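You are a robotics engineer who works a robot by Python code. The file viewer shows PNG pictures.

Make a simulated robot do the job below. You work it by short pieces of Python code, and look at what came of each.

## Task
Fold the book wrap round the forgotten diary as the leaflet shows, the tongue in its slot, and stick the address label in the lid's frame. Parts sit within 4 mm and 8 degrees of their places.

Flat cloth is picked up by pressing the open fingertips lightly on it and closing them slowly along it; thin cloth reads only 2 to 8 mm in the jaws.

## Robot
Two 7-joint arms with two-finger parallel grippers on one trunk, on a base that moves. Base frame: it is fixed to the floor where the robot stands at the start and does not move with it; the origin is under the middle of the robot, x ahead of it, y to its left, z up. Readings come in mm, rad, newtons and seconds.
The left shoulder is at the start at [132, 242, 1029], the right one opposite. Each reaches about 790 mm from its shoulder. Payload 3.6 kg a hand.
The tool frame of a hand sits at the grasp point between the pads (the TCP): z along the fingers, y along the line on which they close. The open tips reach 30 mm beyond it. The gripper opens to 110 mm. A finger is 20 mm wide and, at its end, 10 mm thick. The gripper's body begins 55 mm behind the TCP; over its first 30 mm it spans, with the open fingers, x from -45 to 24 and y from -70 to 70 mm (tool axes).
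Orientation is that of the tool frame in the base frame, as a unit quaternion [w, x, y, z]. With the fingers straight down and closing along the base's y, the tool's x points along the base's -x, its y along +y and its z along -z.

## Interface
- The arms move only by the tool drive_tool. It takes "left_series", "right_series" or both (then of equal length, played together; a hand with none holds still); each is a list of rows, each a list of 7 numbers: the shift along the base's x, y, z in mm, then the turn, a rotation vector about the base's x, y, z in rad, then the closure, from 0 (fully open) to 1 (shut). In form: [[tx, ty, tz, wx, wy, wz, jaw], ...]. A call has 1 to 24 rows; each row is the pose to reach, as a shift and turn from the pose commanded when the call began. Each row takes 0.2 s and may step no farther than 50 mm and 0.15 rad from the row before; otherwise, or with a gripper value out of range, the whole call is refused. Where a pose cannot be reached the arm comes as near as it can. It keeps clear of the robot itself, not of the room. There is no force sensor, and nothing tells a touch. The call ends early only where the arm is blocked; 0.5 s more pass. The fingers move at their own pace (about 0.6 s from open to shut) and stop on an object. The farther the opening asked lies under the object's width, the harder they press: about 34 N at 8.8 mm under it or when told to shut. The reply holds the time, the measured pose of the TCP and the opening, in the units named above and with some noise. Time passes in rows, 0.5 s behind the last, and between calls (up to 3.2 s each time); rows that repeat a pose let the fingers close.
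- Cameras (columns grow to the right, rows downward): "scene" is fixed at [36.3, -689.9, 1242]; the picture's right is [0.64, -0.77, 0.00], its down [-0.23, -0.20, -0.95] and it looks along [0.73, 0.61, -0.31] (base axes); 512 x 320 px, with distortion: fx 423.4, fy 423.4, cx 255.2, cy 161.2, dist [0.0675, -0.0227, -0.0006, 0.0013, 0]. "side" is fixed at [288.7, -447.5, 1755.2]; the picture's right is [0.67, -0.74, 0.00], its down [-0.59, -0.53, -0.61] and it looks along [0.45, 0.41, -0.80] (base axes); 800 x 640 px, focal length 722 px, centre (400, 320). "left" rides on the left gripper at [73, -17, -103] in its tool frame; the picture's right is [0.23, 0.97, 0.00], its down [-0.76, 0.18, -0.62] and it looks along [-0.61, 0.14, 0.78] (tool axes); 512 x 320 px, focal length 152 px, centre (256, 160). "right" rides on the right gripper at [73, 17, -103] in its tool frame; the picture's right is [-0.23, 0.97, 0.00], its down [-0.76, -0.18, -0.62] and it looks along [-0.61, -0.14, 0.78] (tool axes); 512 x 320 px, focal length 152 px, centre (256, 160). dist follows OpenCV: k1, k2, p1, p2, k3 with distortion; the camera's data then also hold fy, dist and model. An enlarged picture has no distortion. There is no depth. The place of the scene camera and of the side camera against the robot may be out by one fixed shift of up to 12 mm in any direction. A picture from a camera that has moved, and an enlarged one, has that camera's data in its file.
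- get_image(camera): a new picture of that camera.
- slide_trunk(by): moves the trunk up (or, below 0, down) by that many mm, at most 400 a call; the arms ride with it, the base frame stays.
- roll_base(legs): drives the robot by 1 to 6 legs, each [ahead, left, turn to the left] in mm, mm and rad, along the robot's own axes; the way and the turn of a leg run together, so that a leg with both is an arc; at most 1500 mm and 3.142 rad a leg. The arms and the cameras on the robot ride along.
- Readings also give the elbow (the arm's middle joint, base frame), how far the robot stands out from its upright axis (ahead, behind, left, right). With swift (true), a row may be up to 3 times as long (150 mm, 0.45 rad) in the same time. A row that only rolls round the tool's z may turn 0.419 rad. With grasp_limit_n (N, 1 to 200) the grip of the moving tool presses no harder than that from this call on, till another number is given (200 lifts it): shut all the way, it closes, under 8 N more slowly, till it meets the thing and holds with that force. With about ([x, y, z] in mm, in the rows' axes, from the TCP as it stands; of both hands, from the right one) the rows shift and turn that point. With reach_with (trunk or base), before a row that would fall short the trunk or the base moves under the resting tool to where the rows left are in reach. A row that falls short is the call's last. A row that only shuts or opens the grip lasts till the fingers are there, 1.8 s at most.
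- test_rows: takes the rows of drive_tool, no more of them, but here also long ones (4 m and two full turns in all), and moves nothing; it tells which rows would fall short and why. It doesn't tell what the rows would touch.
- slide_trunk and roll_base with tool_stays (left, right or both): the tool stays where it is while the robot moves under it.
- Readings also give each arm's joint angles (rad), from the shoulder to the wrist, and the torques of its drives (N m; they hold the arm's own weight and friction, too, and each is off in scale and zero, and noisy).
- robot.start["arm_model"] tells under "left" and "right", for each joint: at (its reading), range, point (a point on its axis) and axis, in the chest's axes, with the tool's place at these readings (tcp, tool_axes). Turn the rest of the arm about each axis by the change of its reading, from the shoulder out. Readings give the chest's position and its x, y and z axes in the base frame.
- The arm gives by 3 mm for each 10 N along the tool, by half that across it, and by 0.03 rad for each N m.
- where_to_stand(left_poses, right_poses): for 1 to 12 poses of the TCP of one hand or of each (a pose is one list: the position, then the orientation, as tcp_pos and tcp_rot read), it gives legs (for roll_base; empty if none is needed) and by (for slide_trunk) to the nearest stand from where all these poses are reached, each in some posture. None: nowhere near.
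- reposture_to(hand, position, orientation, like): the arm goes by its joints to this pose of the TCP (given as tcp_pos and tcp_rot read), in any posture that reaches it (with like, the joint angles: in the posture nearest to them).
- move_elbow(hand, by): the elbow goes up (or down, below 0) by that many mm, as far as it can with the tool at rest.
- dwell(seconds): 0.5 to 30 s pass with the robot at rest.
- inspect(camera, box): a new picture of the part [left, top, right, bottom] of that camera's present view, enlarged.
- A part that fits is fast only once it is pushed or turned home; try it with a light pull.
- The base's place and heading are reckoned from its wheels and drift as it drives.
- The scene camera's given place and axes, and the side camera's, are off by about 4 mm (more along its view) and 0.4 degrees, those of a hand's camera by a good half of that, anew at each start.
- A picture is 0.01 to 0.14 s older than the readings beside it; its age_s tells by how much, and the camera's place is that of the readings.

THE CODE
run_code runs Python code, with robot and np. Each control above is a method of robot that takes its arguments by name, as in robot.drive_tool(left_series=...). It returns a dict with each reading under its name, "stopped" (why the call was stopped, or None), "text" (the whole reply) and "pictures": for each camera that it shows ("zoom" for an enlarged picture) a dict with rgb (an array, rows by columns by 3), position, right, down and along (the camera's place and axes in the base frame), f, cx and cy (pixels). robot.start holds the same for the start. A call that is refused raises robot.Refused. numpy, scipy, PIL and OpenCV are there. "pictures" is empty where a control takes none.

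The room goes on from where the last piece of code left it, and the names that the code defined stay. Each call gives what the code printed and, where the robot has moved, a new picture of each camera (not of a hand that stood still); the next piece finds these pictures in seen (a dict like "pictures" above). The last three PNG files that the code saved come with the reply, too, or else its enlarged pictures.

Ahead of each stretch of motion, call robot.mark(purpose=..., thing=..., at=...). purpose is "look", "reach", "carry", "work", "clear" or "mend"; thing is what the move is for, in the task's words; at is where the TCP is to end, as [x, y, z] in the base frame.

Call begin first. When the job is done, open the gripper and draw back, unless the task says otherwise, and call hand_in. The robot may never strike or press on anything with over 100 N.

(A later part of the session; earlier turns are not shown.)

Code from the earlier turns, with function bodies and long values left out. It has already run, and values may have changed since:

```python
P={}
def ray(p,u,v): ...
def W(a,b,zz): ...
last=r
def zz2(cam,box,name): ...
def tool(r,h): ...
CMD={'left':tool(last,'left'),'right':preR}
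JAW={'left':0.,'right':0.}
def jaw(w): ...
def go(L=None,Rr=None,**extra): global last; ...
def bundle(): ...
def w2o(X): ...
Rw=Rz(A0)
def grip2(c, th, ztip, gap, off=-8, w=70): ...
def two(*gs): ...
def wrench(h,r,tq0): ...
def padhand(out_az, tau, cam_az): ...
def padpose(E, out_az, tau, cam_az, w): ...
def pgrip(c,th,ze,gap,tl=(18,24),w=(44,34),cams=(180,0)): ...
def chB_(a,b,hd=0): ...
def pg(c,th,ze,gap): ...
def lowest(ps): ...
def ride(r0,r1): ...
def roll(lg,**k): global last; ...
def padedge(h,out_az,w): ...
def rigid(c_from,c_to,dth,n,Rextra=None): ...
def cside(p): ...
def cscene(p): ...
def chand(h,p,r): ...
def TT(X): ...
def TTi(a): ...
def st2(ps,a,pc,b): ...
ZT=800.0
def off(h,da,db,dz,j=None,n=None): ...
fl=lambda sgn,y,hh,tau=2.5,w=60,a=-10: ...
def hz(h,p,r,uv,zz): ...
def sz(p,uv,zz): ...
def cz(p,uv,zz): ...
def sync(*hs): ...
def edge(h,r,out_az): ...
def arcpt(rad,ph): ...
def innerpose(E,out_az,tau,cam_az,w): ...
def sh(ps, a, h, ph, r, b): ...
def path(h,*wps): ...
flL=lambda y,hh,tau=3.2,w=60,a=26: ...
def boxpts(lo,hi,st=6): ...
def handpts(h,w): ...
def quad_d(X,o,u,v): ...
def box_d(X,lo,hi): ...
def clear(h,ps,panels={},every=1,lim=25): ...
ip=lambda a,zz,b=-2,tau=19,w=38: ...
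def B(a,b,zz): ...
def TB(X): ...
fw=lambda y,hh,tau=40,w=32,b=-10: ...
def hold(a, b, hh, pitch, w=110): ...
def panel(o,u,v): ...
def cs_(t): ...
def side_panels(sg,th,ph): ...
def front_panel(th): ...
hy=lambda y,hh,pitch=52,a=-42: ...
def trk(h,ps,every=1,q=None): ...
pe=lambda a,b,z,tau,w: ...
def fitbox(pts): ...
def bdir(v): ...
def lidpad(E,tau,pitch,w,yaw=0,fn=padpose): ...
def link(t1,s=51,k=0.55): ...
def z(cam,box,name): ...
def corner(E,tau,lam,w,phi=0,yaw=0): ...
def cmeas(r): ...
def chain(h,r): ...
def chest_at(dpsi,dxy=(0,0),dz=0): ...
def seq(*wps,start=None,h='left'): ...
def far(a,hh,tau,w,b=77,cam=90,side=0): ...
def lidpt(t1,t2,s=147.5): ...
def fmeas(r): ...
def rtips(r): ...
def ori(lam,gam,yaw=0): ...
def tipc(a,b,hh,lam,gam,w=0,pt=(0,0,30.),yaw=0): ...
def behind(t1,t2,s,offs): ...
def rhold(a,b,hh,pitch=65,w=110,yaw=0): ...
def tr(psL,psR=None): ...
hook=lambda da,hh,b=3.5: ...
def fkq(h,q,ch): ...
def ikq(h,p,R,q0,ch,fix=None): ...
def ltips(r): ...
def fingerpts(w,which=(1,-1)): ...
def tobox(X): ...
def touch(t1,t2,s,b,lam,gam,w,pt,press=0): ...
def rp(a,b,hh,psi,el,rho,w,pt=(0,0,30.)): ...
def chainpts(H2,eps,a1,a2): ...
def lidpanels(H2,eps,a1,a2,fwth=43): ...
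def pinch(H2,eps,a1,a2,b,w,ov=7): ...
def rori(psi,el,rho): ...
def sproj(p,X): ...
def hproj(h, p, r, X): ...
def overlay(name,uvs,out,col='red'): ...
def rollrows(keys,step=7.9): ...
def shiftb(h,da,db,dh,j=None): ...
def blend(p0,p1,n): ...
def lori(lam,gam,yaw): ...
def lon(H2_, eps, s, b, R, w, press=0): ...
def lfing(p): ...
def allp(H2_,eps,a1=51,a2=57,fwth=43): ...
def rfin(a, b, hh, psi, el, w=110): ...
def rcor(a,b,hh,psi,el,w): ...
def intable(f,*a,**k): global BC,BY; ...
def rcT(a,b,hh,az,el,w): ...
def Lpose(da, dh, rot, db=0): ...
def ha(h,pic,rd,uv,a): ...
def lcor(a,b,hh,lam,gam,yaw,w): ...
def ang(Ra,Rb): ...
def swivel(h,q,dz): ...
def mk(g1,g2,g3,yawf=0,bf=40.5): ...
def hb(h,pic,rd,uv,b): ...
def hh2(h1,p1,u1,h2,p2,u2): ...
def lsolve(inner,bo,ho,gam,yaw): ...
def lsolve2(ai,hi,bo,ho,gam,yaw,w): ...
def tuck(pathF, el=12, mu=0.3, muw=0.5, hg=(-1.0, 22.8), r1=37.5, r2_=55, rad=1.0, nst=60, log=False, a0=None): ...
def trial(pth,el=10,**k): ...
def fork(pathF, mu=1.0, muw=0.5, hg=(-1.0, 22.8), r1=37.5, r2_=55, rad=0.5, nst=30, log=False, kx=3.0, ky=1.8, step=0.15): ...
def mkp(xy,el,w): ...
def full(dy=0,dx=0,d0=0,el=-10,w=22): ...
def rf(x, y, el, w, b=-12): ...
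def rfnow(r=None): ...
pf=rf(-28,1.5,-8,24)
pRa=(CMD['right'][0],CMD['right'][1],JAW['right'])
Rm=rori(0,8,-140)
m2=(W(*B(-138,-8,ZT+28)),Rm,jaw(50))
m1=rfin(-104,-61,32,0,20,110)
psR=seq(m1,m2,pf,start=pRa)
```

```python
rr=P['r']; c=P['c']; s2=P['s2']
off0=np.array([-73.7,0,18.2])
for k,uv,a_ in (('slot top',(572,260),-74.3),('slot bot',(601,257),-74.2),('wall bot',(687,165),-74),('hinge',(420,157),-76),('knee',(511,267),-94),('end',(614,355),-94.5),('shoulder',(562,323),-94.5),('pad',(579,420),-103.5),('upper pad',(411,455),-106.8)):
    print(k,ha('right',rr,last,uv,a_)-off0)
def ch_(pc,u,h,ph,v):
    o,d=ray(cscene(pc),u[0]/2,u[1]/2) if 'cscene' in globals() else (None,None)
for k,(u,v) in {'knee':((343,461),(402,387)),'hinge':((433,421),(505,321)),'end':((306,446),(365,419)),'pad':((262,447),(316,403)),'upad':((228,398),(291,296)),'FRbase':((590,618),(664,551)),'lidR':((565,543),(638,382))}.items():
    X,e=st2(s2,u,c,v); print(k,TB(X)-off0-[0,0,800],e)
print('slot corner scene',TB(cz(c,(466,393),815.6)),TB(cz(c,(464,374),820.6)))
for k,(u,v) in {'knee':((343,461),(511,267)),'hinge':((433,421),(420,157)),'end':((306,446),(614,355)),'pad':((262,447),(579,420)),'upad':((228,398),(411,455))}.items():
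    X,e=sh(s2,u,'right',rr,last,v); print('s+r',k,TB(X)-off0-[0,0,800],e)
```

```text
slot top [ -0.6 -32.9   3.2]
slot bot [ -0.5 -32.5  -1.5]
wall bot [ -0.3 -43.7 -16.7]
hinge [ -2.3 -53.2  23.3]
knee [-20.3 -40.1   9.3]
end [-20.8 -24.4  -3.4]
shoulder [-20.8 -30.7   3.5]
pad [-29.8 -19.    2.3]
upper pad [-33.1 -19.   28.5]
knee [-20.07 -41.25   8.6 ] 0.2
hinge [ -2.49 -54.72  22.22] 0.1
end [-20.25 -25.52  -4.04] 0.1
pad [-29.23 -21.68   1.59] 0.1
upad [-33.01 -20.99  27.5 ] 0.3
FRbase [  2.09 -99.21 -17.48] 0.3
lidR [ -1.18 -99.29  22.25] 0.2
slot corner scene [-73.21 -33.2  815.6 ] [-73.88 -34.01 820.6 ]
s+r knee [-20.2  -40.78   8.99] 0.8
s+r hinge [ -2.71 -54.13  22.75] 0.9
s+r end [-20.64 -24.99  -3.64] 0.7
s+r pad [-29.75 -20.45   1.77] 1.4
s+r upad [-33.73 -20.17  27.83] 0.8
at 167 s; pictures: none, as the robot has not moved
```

```python
HG=np.array([-2.2,21.75]); L2=12.5
def kin(a1,a2,d):
    d1=-np.array([np.cos(np.radians(a1)),np.sin(np.radians(a1))]); t_=np.radians(a1+a2); d2=-np.array([np.cos(t_),np.sin(t_)]); n=np.array([d2[1],-d2[0]])
    K=HG+22*d1; C=K+d*d2+0.8*n; E=K+L2*d2
    M1=1.058*(a1-37.5);M2=0.627*(a2-54)
    A=np.array([[-(C-HG)[1],(C-HG)[0]],[-(C-K)[1],(C-K)[0]]]); F=np.linalg.solve(A,[M1,M2])
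    return np.round(C,1),np.round(E,1),np.round(K,1),np.round(F,1),round(float((F@d2)/max(1e-6,-(F@n))),2)
for a1,a2 in ((37.5,54),(46,62),(52,72),(55,85),(57,97),(59,105),(62.5,107),(66,105),(70,102),(76,97)):
    print(a1,a2,*kin(a1,a2,7.5))
```

```text
37.5 54 [-20.3   0.8] [-19.3  -4.1] [-19.7   8.4] [0. 0.] 0.0
46 62 [-15.9  -1.5] [-13.6  -6. ] [-17.5   5.9] [0.6 0.4] -0.23
52 72 [-12.2  -2.3] [-8.8 -5.9] [-15.7   4.4] [1.1 1.1] -0.2
55 85 [-9.6 -1.7] [-5.2 -4.3] [-14.8   3.7] [1.5 2.2] -0.1
57 97 [-7.8 -0.7] [-2.9 -2.2] [-14.2   3.3] [1.7 3.2] 0.04
59 105 [-6.5  0.1] [-1.5 -0.6] [-13.5   2.9] [1.8 3.8] 0.16
62.5 107 [-5.1  0.1] [-0.1 -0. ] [-12.4   2.2] [1.8 4.1] 0.23
66 105 [-3.9 -0.3] [ 1.2 -0.3] [-11.1   1.7] [1.7 3.9] 0.25
70 102 [-2.4 -0.8] [ 2.7 -0.7] [-9.7  1.1] [1.6 3.7] 0.26
76 97 [-0.2 -1.3] [ 4.9 -1.1] [-7.5  0.4] [1.5 3.3] 0.3
at 167 s; pictures: none, as the robot has not moved
```

```python
rowsT=[(-21.5,0.3),(-15.3,-1.7),(-11.3,-2.0),(-8.5,-0.2),(-6.6,1.3)]
psR=[rf(x,y,-8,24) for x,y in rowsT]
robot.mark(purpose='work',thing='tongue of the book wrap',at=[float(v) for v in psR[-1][0]])
r=go(None,psR)
def look3():
    P['s2']=zz2('side',[225,345,345,445],'a.png')
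    P['r']=zz2('right',[224,92,304,142],'b.png')
    P['c']=zz2('scene',[130,180,210,240],'c.png')
    print(rfnow()); print(lfing((*tool(last,'left'),jaw(last['left_grip_width']))))
look3()
```

```text
left tcp [-56.86  41.13 859.6 ] dev [ 0.8  -0.21  5.94] rot dev 0.2 w 59.1 [ 0.51 -0.2   0.29  1.6   2.1   2.68  1.6 ] elb [-324.08   89.31  961.8 ]
right tcp [-154.11  -66.95  826.2 ] dev [-0.58  0.06 -0.66] rot dev 0.9 w 24.8 [ 0.38  0.05 -1.44  1.19 -1.21 -1.37  0.86] elb [-464.72 -303.1   933.2 ]
[[ -7.2 -11.5  -0.1]
 [-10.4 -11.5  24.5]]
[[-38.7, 62.5, 41.1], [-11.2, 110.5, 20.2], [6.4, 101.3, 22.3], [-6.6, 118.6, 16.7]]
at 169 s; pictures: scene, right, side, a.png, b.png, c.png
```

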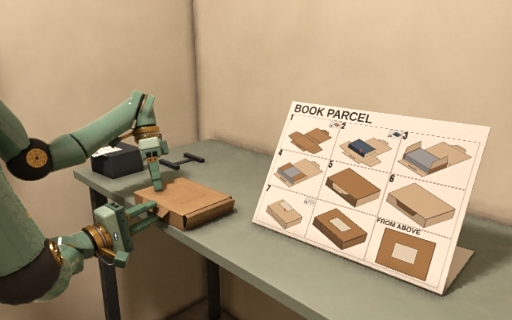

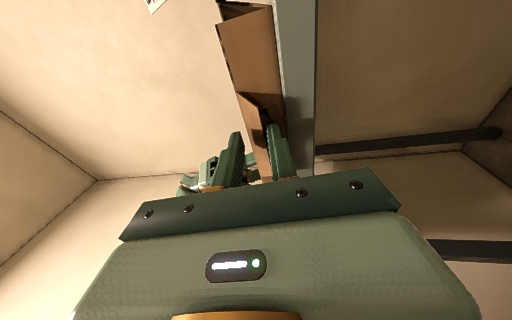

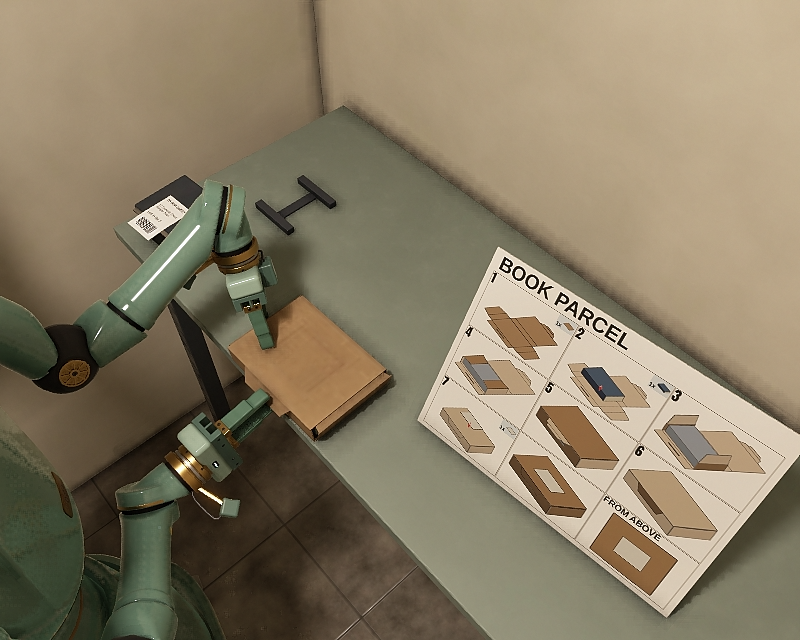

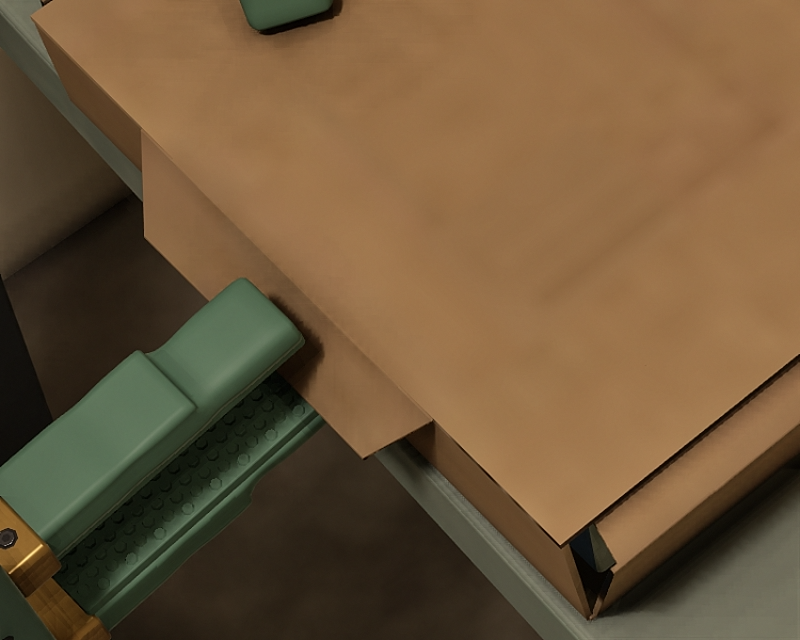

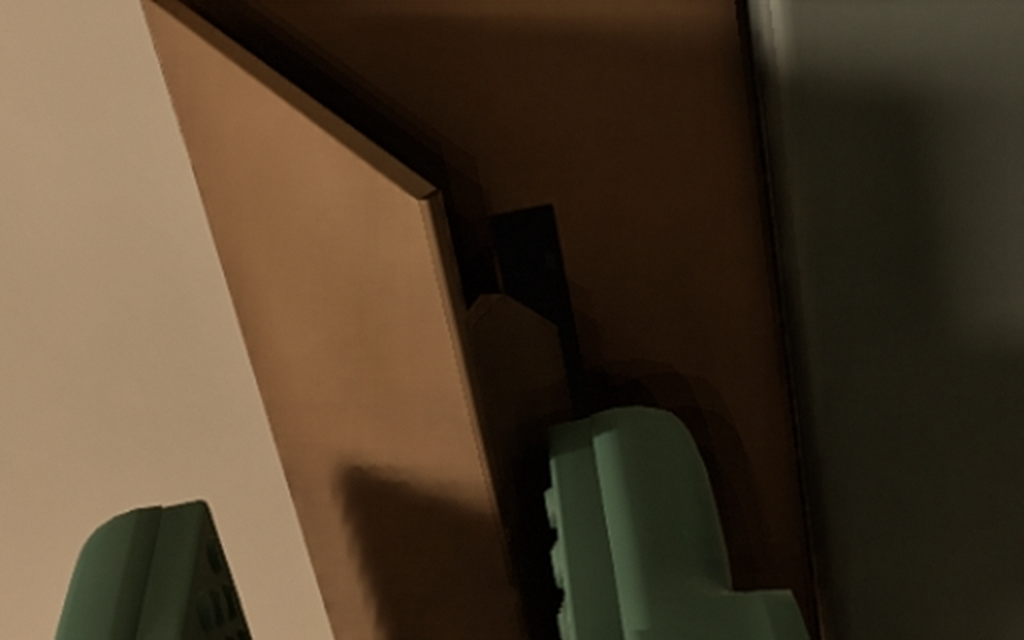

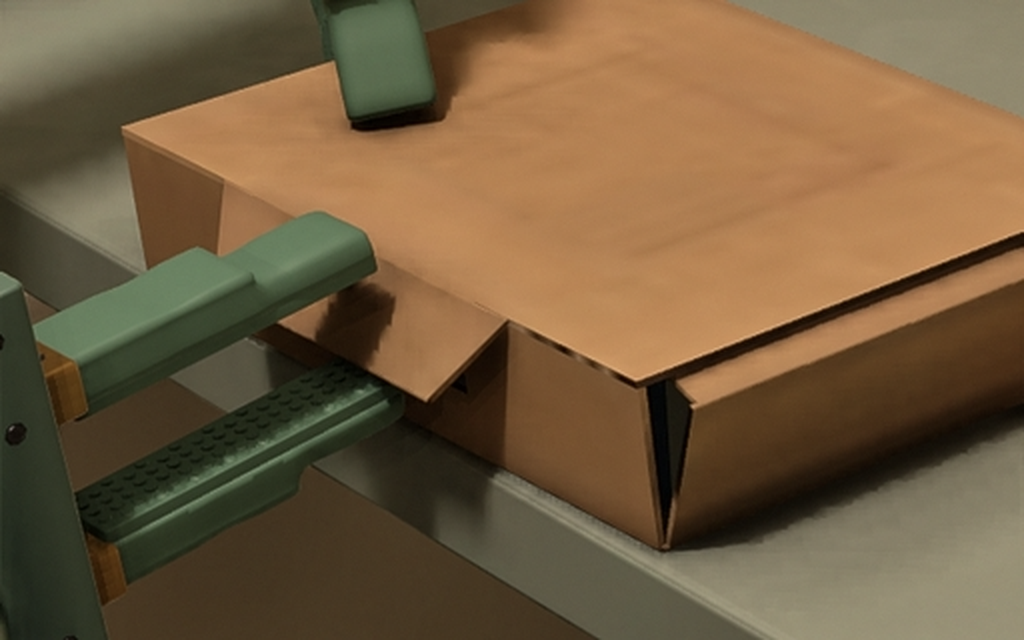

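```python
rr=P['r']; c=P['c']; s2=P['s2']
X,e=st2(s2,(364,458),c,(427,402)); Kn=TB(X)-off0-[0,0,800]; print('knee',Kn,e, 'a1',np.degrees(np.arctan2(22.2-Kn[2],-2.5-Kn[0])))
for k,uv,a_ in (('slot top',(493,213),-0.5),('slot bot',(553,205),-0.5),('knee',(419,199),Kn[0]),('end',(557,326),-3.5),('end',(557,326),-2),('shoulder',(500,294),-10),('pad',(550,428),-8)):
    print(k,ha('right',rr,last,uv,a_-73.7)-off0)
from PIL import Image
im=rr['rgb'].astype(float); Image.fromarray(np.clip(255*(im/255)**0.5*1.2,0,255).astype(np.uint8)).save('a.png')
```

```text
knee [-14.53 -41.2    3.16] 0.0 a1 57.70402205564582
slot top [ -0.5 -33.3   3. ]
slot bot [ -0.5 -33.1  -1.5]
knee [-14.5 -40.5   5.3]
end [ -3.5 -25.1  -0.6]
end [ -2.  -24.4  -0.3]
shoulder [-10.  -31.1   2. ]
pad [ -8.  -19.1   0.7]
at 169 s; pictures: a.png
```

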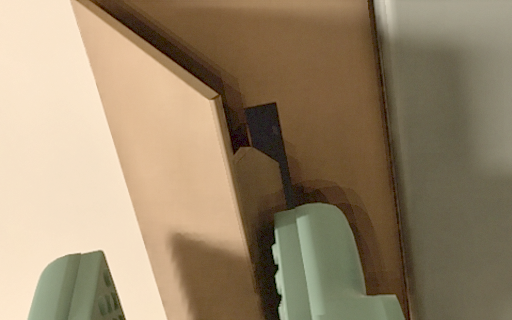

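```python
rowsT=[(-4.7,1.3),(-2.3,0.2),(-0.4,-0.5)]
psR=[rf(x,y,-8,24) for x,y in rowsT]
robot.mark(purpose='work',thing='tongue of the book wrap',at=[float(v) for v in psR[-1][0]])
r=go(None,psR)
def look3():
    P['s2']=zz2('side',[225,345,345,445],'a.png')
    P['r']=zz2('right',[224,92,304,142],'b.png')
    Image.open('b.png').point(lambda v:min(255,int(255*(v/255)**0.55*1.15))).save('b.png')
    P['c']=zz2('scene',[130,180,210,240],'c.png')
    print(rfnow()); print(lfing((*tool(last,'left'),jaw(last['left_grip_width']))))
look3()
```

```text
left tcp [-56.86  41.13 859.6 ] dev [ 0.8  -0.21  5.94] rot dev 0.2 w 59.1 [ 0.51 -0.2   0.29  1.6   2.1   2.68  1.6 ] elb [-323.94   89.93  958.1 ]
right tcp [-147.38  -67.99  825.8 ] dev [-0.04 -1.19  0.74] rot dev 0.8 w 24.6 [ 0.39  0.04 -1.43  1.16 -1.21 -1.37  0.88] elb [-459.67 -299.29  937.3 ]
[[ -0.5 -12.8  -0.3]
 [ -3.7 -12.8  24. ]]
[[-38.7, 62.5, 41.1], [-11.2, 110.5, 20.2], [6.4, 101.3, 22.3], [-6.6, 118.6, 16.7]]
at 170 s; pictures: scene, right, side, a.png, b.png, c.png
```

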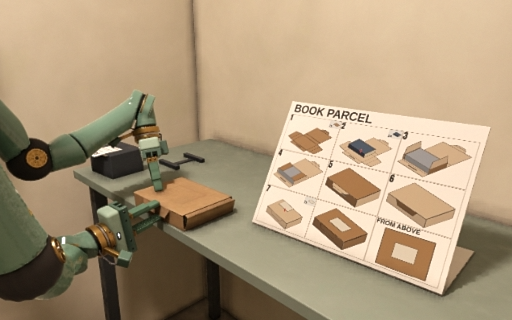

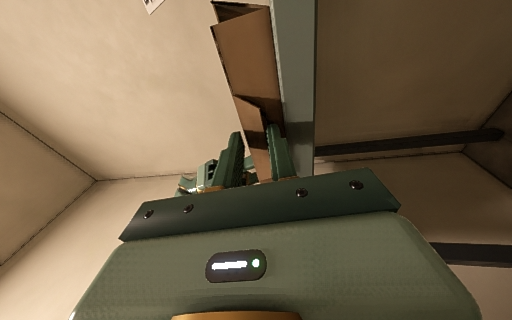

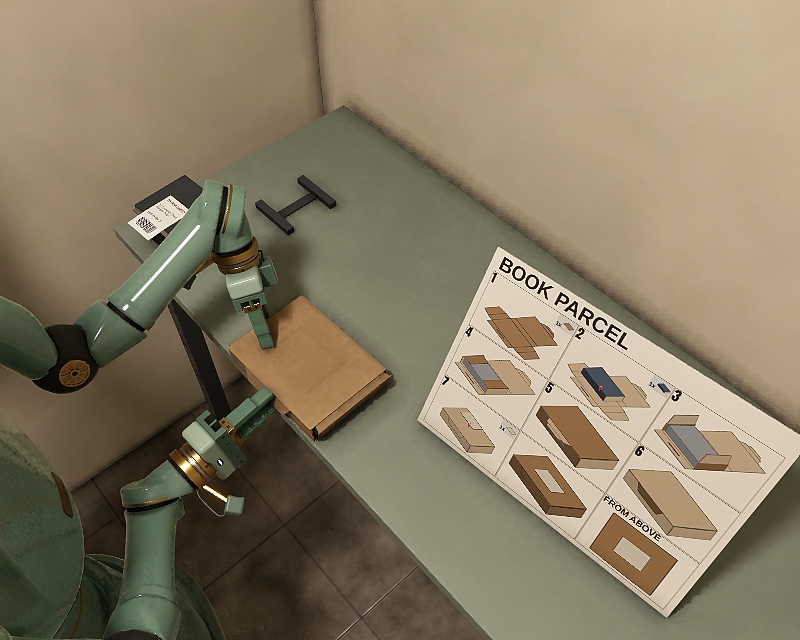

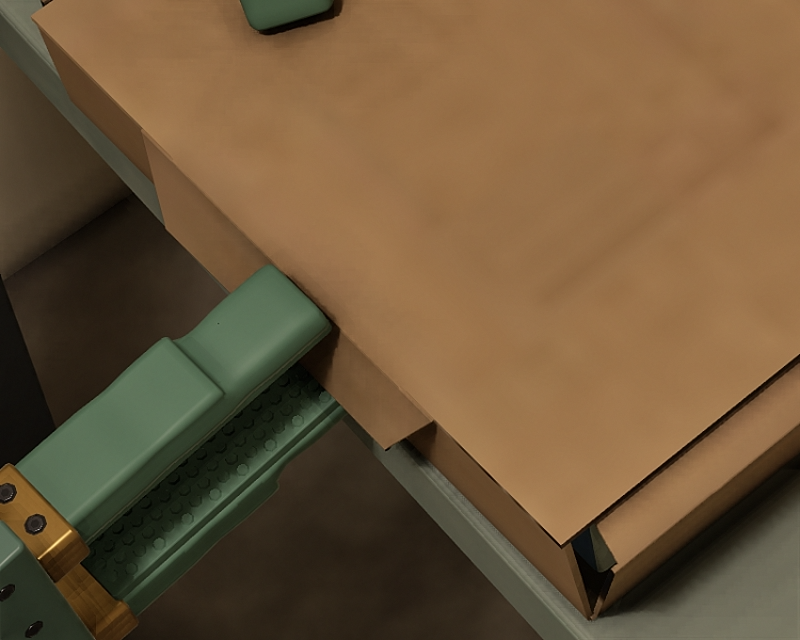

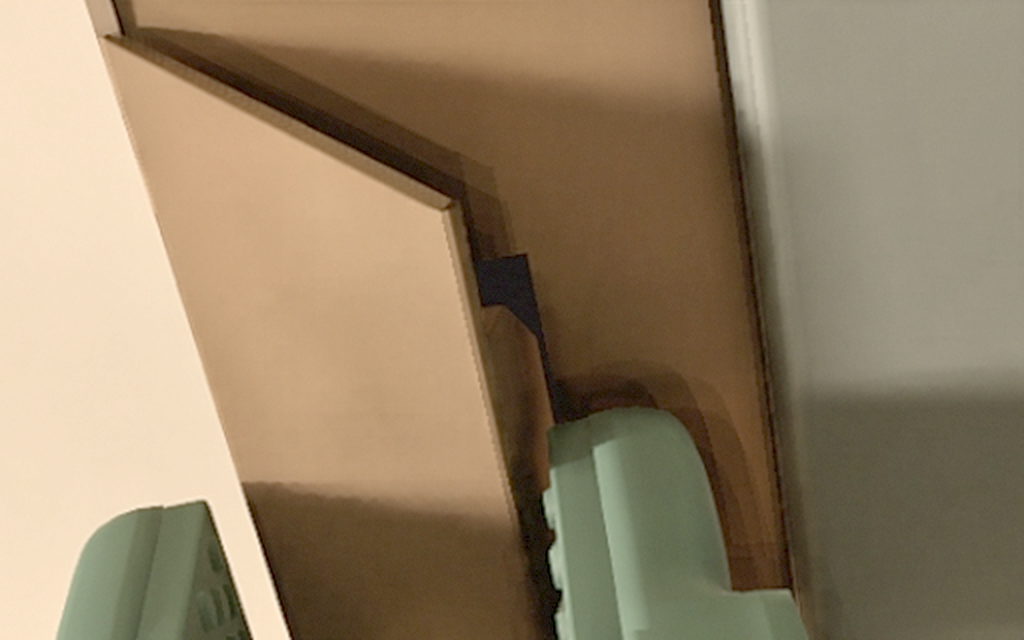

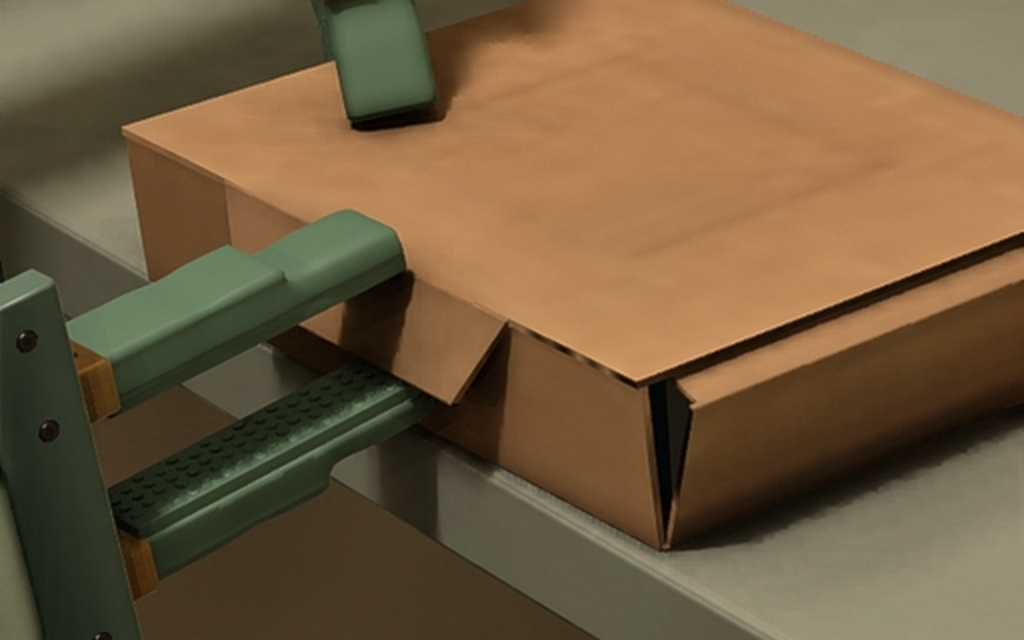

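```python
rr=P['r']; c=P['c']; s2=P['s2']
X,e=st2(s2,(386,449),c,(453,404)); Kn=TB(X)-off0-[0,0,800]; print('knee',Kn,e, 'a1',np.degrees(np.arctan2(22.2-Kn[2],-2.5-Kn[0])))
X,e=st2(s2,(331,333),c,(406,268)); print('upad',TB(X)-off0-[0,0,800],e)
X,e=st2(s2,(433,421),c,(505,321)); print('hinge',TB(X)-off0-[0,0,800],e)
for k,uv,a_ in (('slot bot',(526,254),-0.5),('knee',(442,210),Kn[0]),('end',(541,340),0),('end',(541,340),3),('shoulder',(500,305),-4),('pad',(550,428),-1.5),('upad',(205,500),-4.5),('hinge',(104,38),-2.5)):
    print(k,ha('right',rr,last,uv,a_-73.7)-off0)
```

```text
knee [ -8.69 -41.71   0.82] 0.2 a1 73.86240810000083
upad [ -5.31 -22.41  25.39] 0.2
hinge [ -2.49 -54.72  22.22] 0.1
slot bot [ -0.5 -32.5  -1.8]
knee [ -8.7 -39.8   1.8]
end [  0.  -25.6  -1.6]
end [  3.  -24.2  -1.1]
shoulder [ -4.  -30.5   0.2]
pad [ -1.5 -19.1  -1.2]
upad [ -4.5 -18.8  26. ]
hinge [ -2.5 -53.1  23.2]
at 170 s; pictures: none, as the robot has not moved
```

```python
def rfw(x,y,el,wpose,wjaw):
    p_=rf(x,y,el,wpose); return (p_[0],p_[1],jaw(wjaw))
psR=[rfw(-0.5,-0.6,-8,19.5,24),rfw(-0.7,-2.5,-8,19.5,19.5),rfw(-1.0,-4.5,-8,19.5,19.5),rfw(-1.0,-6.5,-8,19.5,19.5)]
robot.mark(purpose='work',thing='tongue of the book wrap',at=[float(v) for v in psR[-1][0]])
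r=go(None,psR)
look3()
```

```text
left tcp [-56.95  41.02 859.7 ] dev [ 0.71 -0.32  6.04] rot dev 0.3 w 59.0 [ 0.51 -0.2   0.29  1.6   2.1   2.67  1.6 ] elb [-322.14   91.01  965.1 ]
right tcp [-148.04  -66.35  817.8 ] dev [-0.42  0.46  0.97] rot dev 0.5 w 20.3 [ 0.39  0.02 -1.44  1.11 -1.23 -1.38  0.92] elb [-461.51 -293.84  932.1 ]
[[ -1.4 -11.2  -6. ]
 [ -4.1 -11.2  14.1]]
[[-38.7, 62.4, 41.2], [-11.4, 110.3, 20.3], [6.3, 101.2, 22.4], [-6.8, 118.5, 16.8]]
at 171 s; pictures: scene, right, side, a.png, b.png, c.png
```

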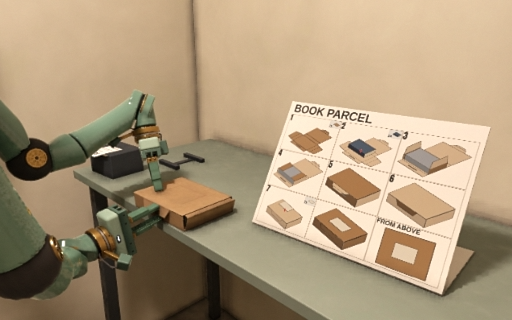

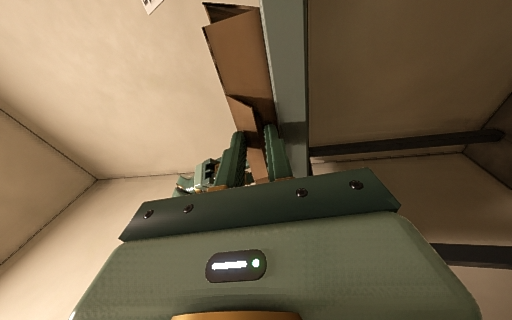

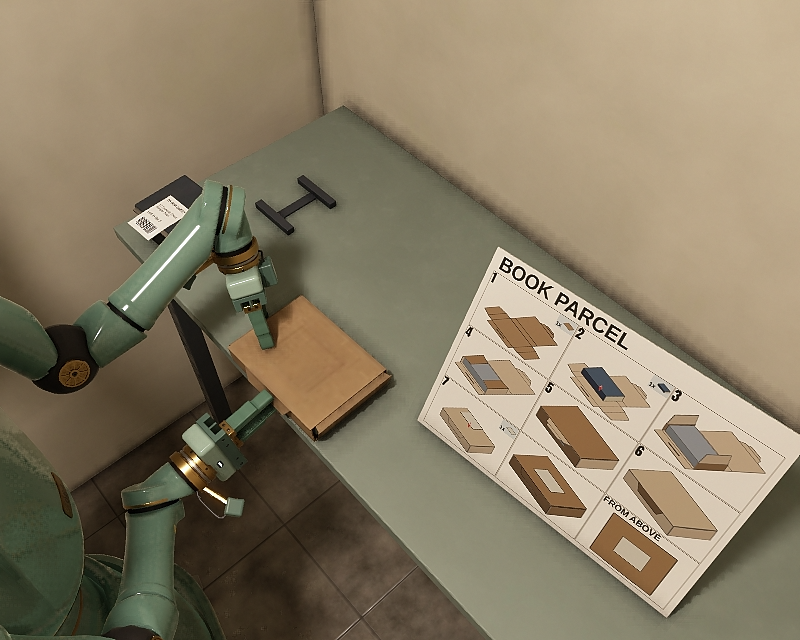

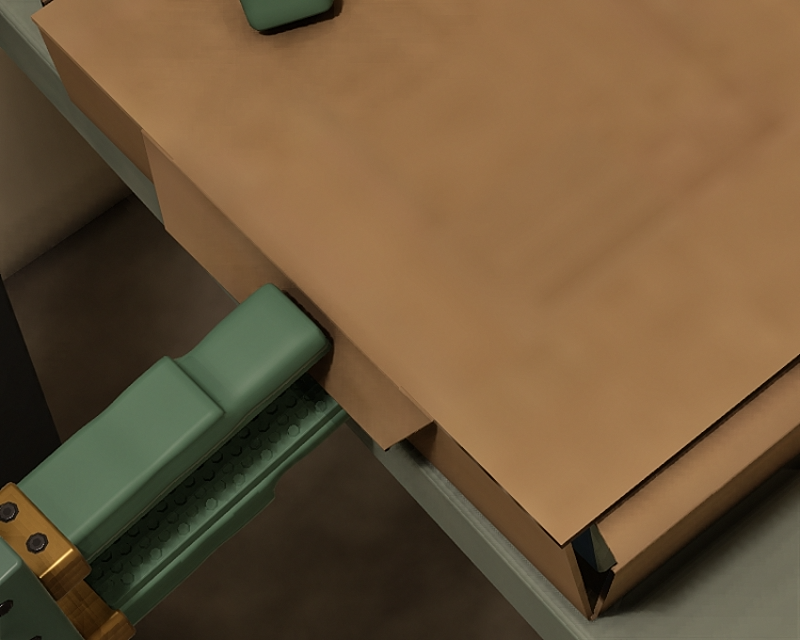

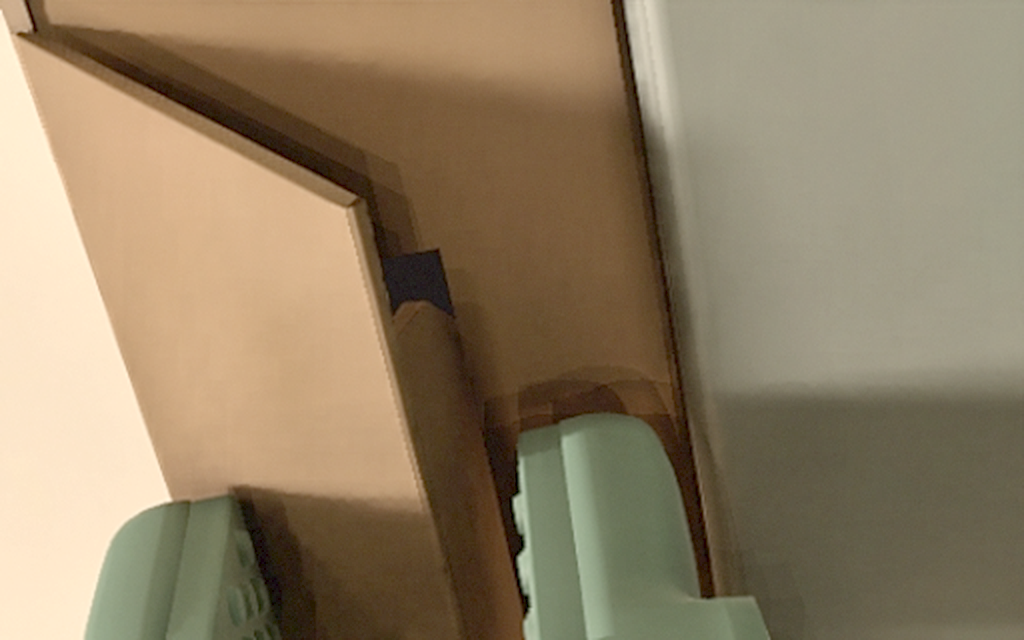

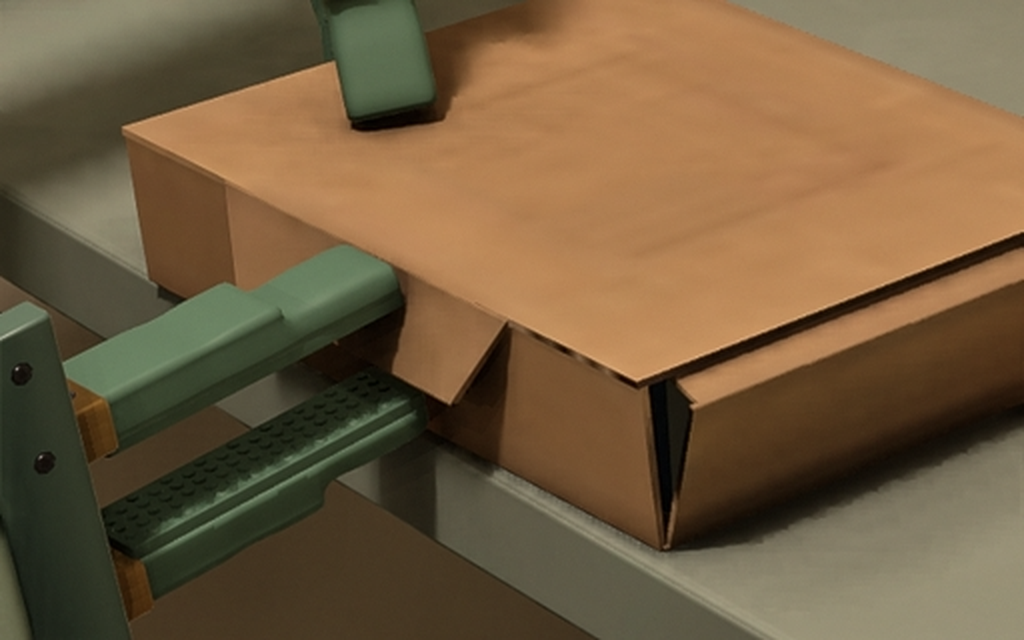

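```python
psR=[rfw(-1.6,-6.5,-6,14,19.5),rfw(-2.2,-6.5,-3,8.5,14),rfw(-1.2,-6.5,0,8.5,8.5),rfw(1.0,-6.5,1,8.5,8.5),rfw(3.2,-6.5,1,8.5,8.5)]
robot.mark(purpose='work',thing='tongue of the book wrap',at=[float(v) for v in psR[-1][0]])
r=go(None,psR)
look3(); print(last['right_joint torques'])
```

```text
left tcp [-56.47  41.26 859.8 ] dev [ 1.19 -0.07  6.14] rot dev 0.6 w 59.0 [ 0.51 -0.21  0.3   1.6   2.1   2.67  1.61] elb [-322.3    90.59  961.4 ]
right tcp [-146.57  -67.01  816.9 ] dev [-4.26 -0.38  0.38] rot dev 0.5 w 8.1 [ 0.39  0.06 -1.42  1.27 -1.05 -1.29  0.69] elb [-461.34 -309.8   934.1 ]
[[ -1.1 -12.   -5.9]
 [ -0.9 -12.    2.2]]
[[-38.0, 62.5, 41.3], [-10.9, 110.6, 20.4], [6.8, 101.5, 22.6], [-6.3, 118.7, 16.9]]
[8.36, -5.86, 4.38, 2.6, -0.33, -0.11, 0.16]
at 173 s; pictures: scene, right, side, a.png, b.png, c.png
```

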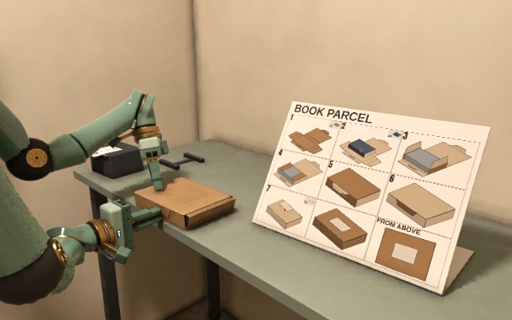

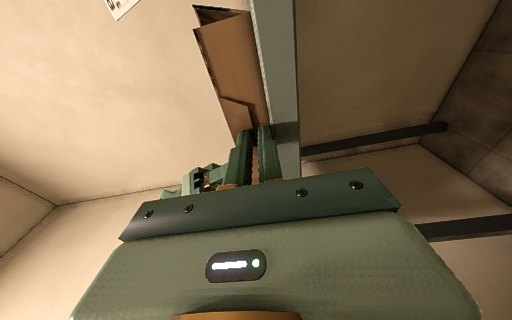

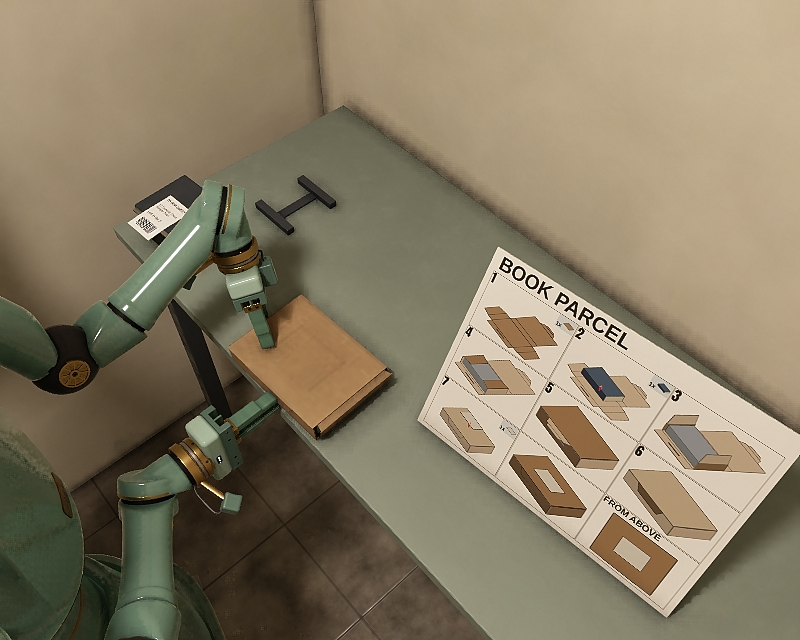

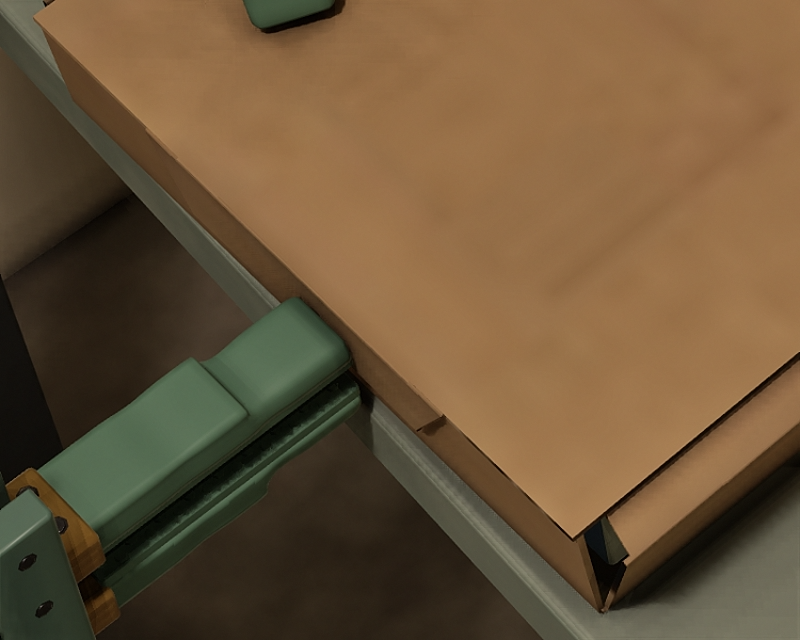

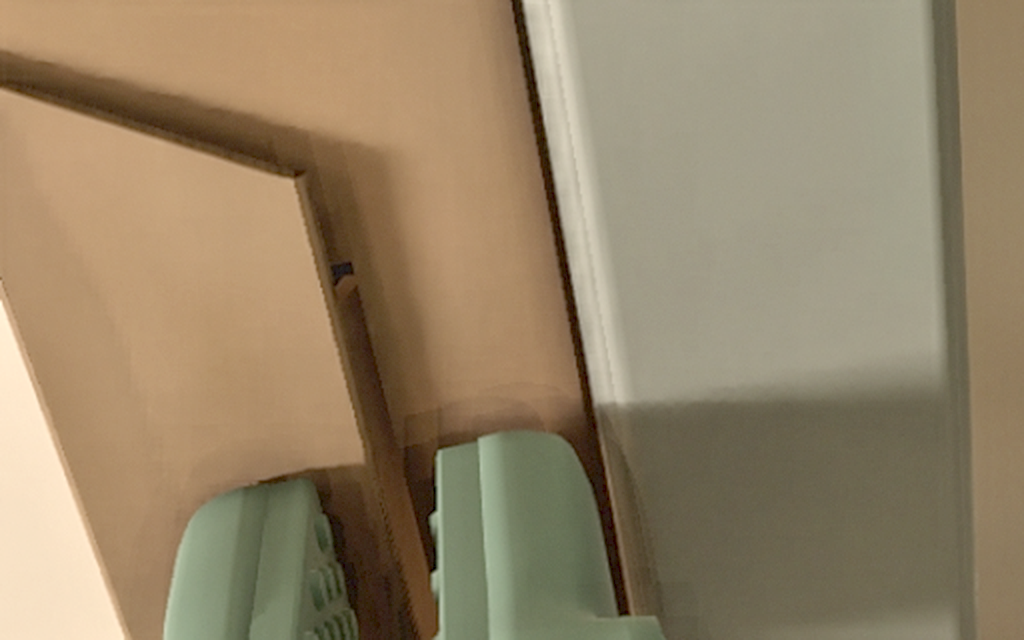

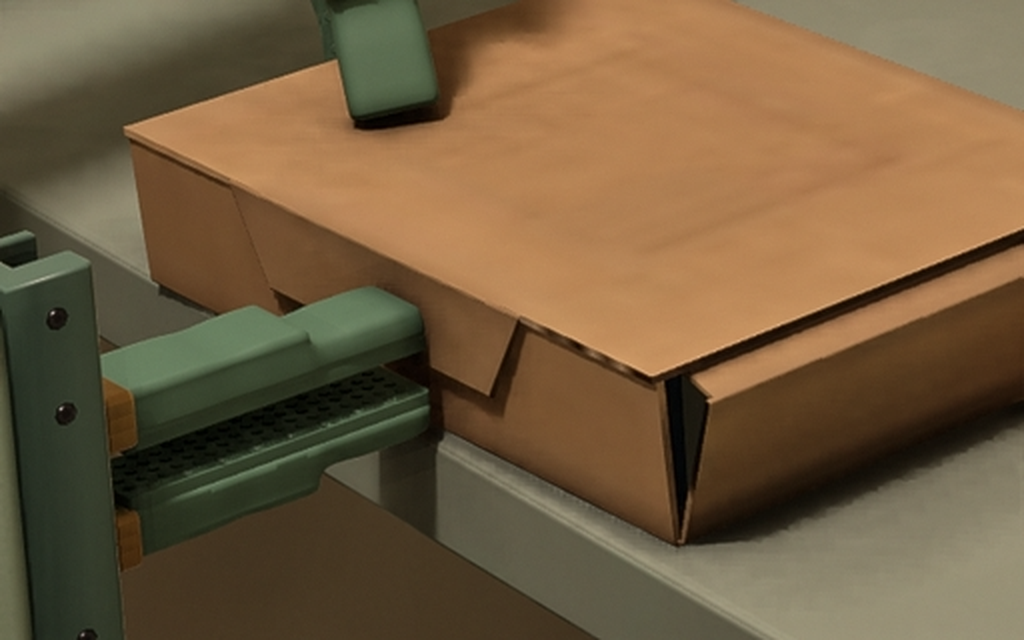

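```python
rr=P['r']; c=P['c']; s2=P['s2']
XX={}
for k,(u,v) in {'knee':((418,431),(489,395)),'hinge':((443,416),(520,317)),'FRbase':((604,610),(680,543)),'lidR':((575,537),(652,377)),'lidL':((36,18),(124,128)),'hingeL':((146,128),(231,184)),'rwF':((627,559),(709,399))}.items():
    X,e=st2(s2,u,c,v); XX[k]=X
BC,BY=fitbox([(XX['lidR'],(-75.3,-99.4)),(XX['lidL'],(-75.3,99.4)),(XX['FRbase'],(-72.2,-99.6))])
print(BC,BY)
for k,X in XX.items(): print(k,TB(X)-off0-[0,0,800])
print(rfnow())
P['r3']=zz2('right',[180,0,280,62],'a.png')
P['c3']=zz2('scene',[155,200,195,230],'b.png')
P['l']=zz2('left',[110,35,290,135],'c.png')
```

```text
res [[0.4, -0.1], [-0.0, 0.2], [-0.4, -0.1]]
[-37.81 -50.78] 2.7995837452743304
knee [ -2.99 -42.03   0.4 ]
hinge [ -2.7  -54.85  22.58]
FRbase [  1.94 -99.55 -16.49]
lidR [ -2.04 -99.23  22.72]
lidL [-1.6  99.18 22.5 ]
hingeL [-1.51 56.03 20.74]
rwF [   3.66 -110.03   19.27]
[[ -3.3 -11.2  -5.9]
 [ -3.2 -11.1   2.2]]
at 173 s; pictures: a.png, b.png, c.png
```

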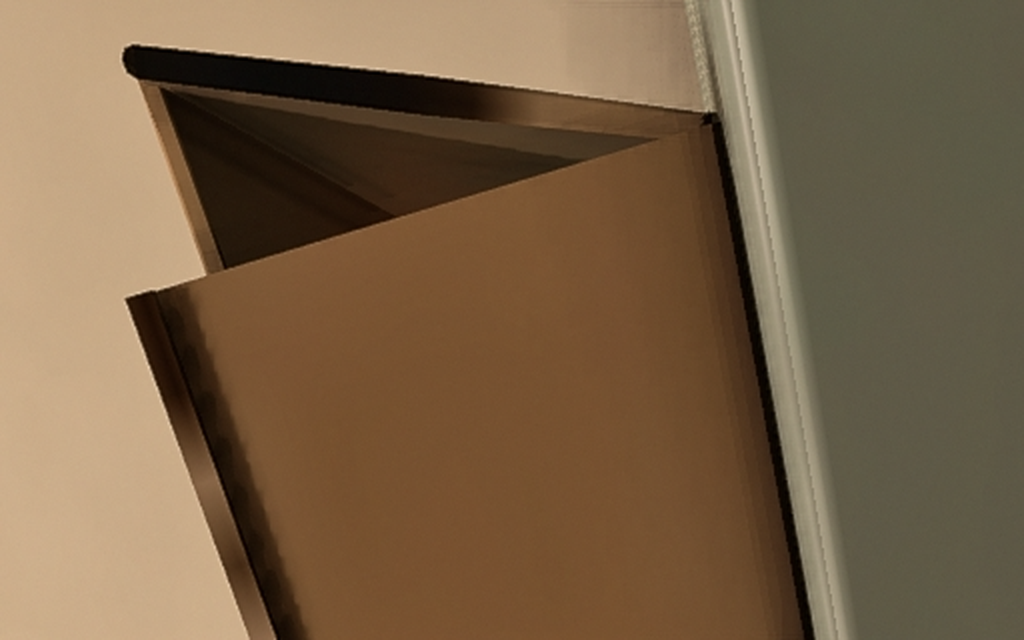

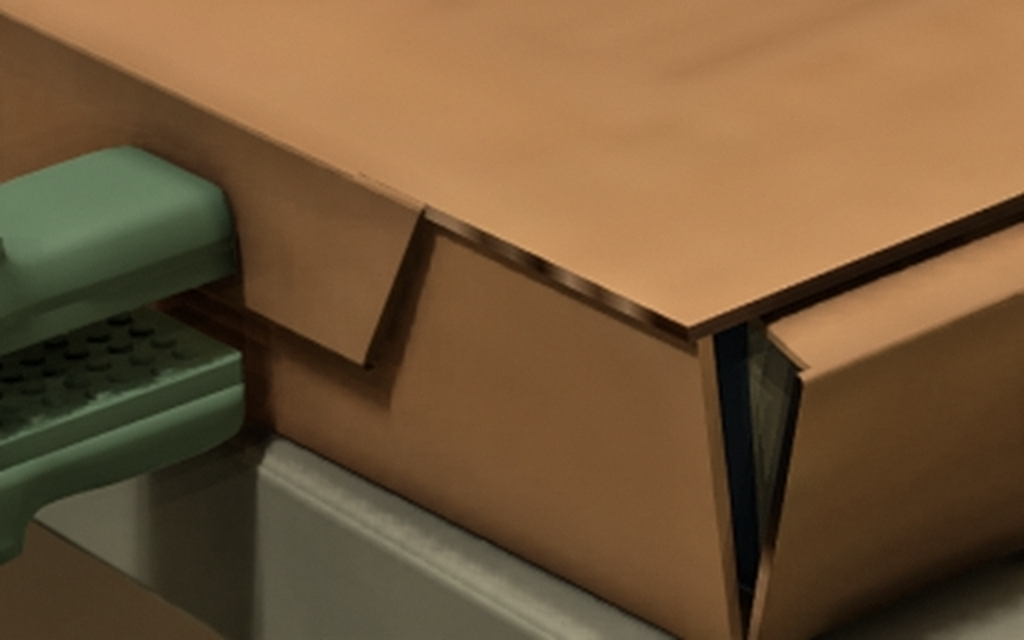

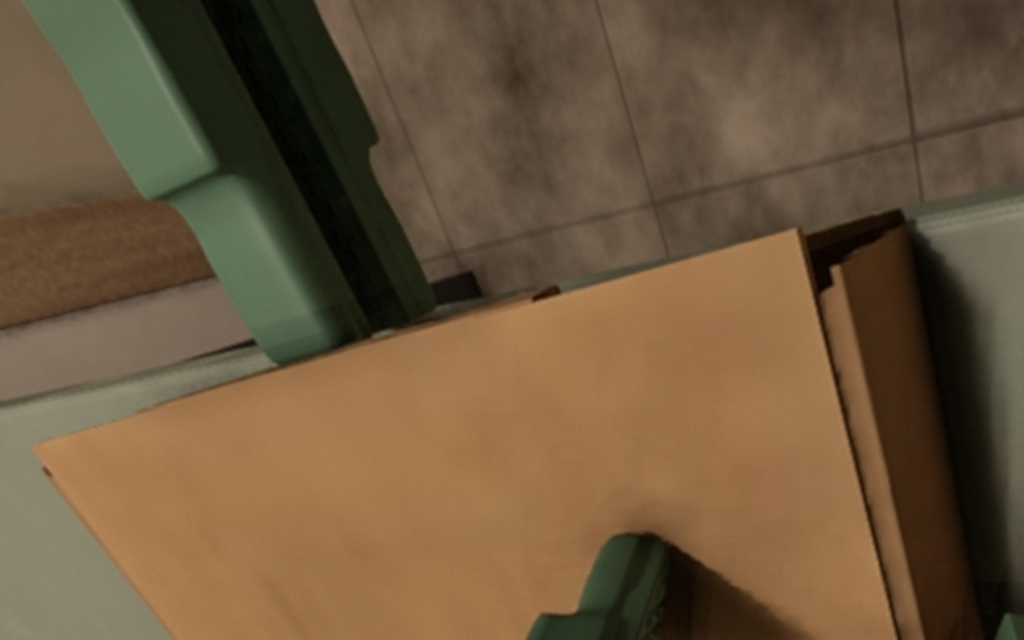

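```python
psR=[rf(-8,-5.5,1,8.5),rf(-24,0,4,8.5,b=-18)]
robot.mark(purpose='clear',thing='tongue of the book wrap',at=[float(v) for v in psR[-1][0]])
r=go(None,psR)
P['s2']=zz2('side',[225,345,345,445],'a.png')
P['r']=zz2('right',[190,60,320,160],'b.png')
Image.open('b.png').point(lambda v:min(255,int(255*(v/255)**0.6*1.1))).save('b.png')
P['c']=zz2('scene',[130,180,210,240],'c.png')
```

```text
left tcp [-56.56  43.16 858.7 ] dev [1.1  1.83 5.04] rot dev 0.5 w 58.7 [ 0.51 -0.2   0.29  1.6   2.1   2.67  1.6 ] elb [-324.29   88.38  961.6 ]
right tcp [-167.39  -76.    827.  ] dev [-0.79 -0.89  2.29] rot dev 0.7 w 7.7 [ 0.35  0.15 -1.42  1.45 -0.97 -1.28  0.56] elb [-476.33 -335.1   930.3 ]
at 174 s; pictures: scene, right, side, a.png, b.png, c.png
```

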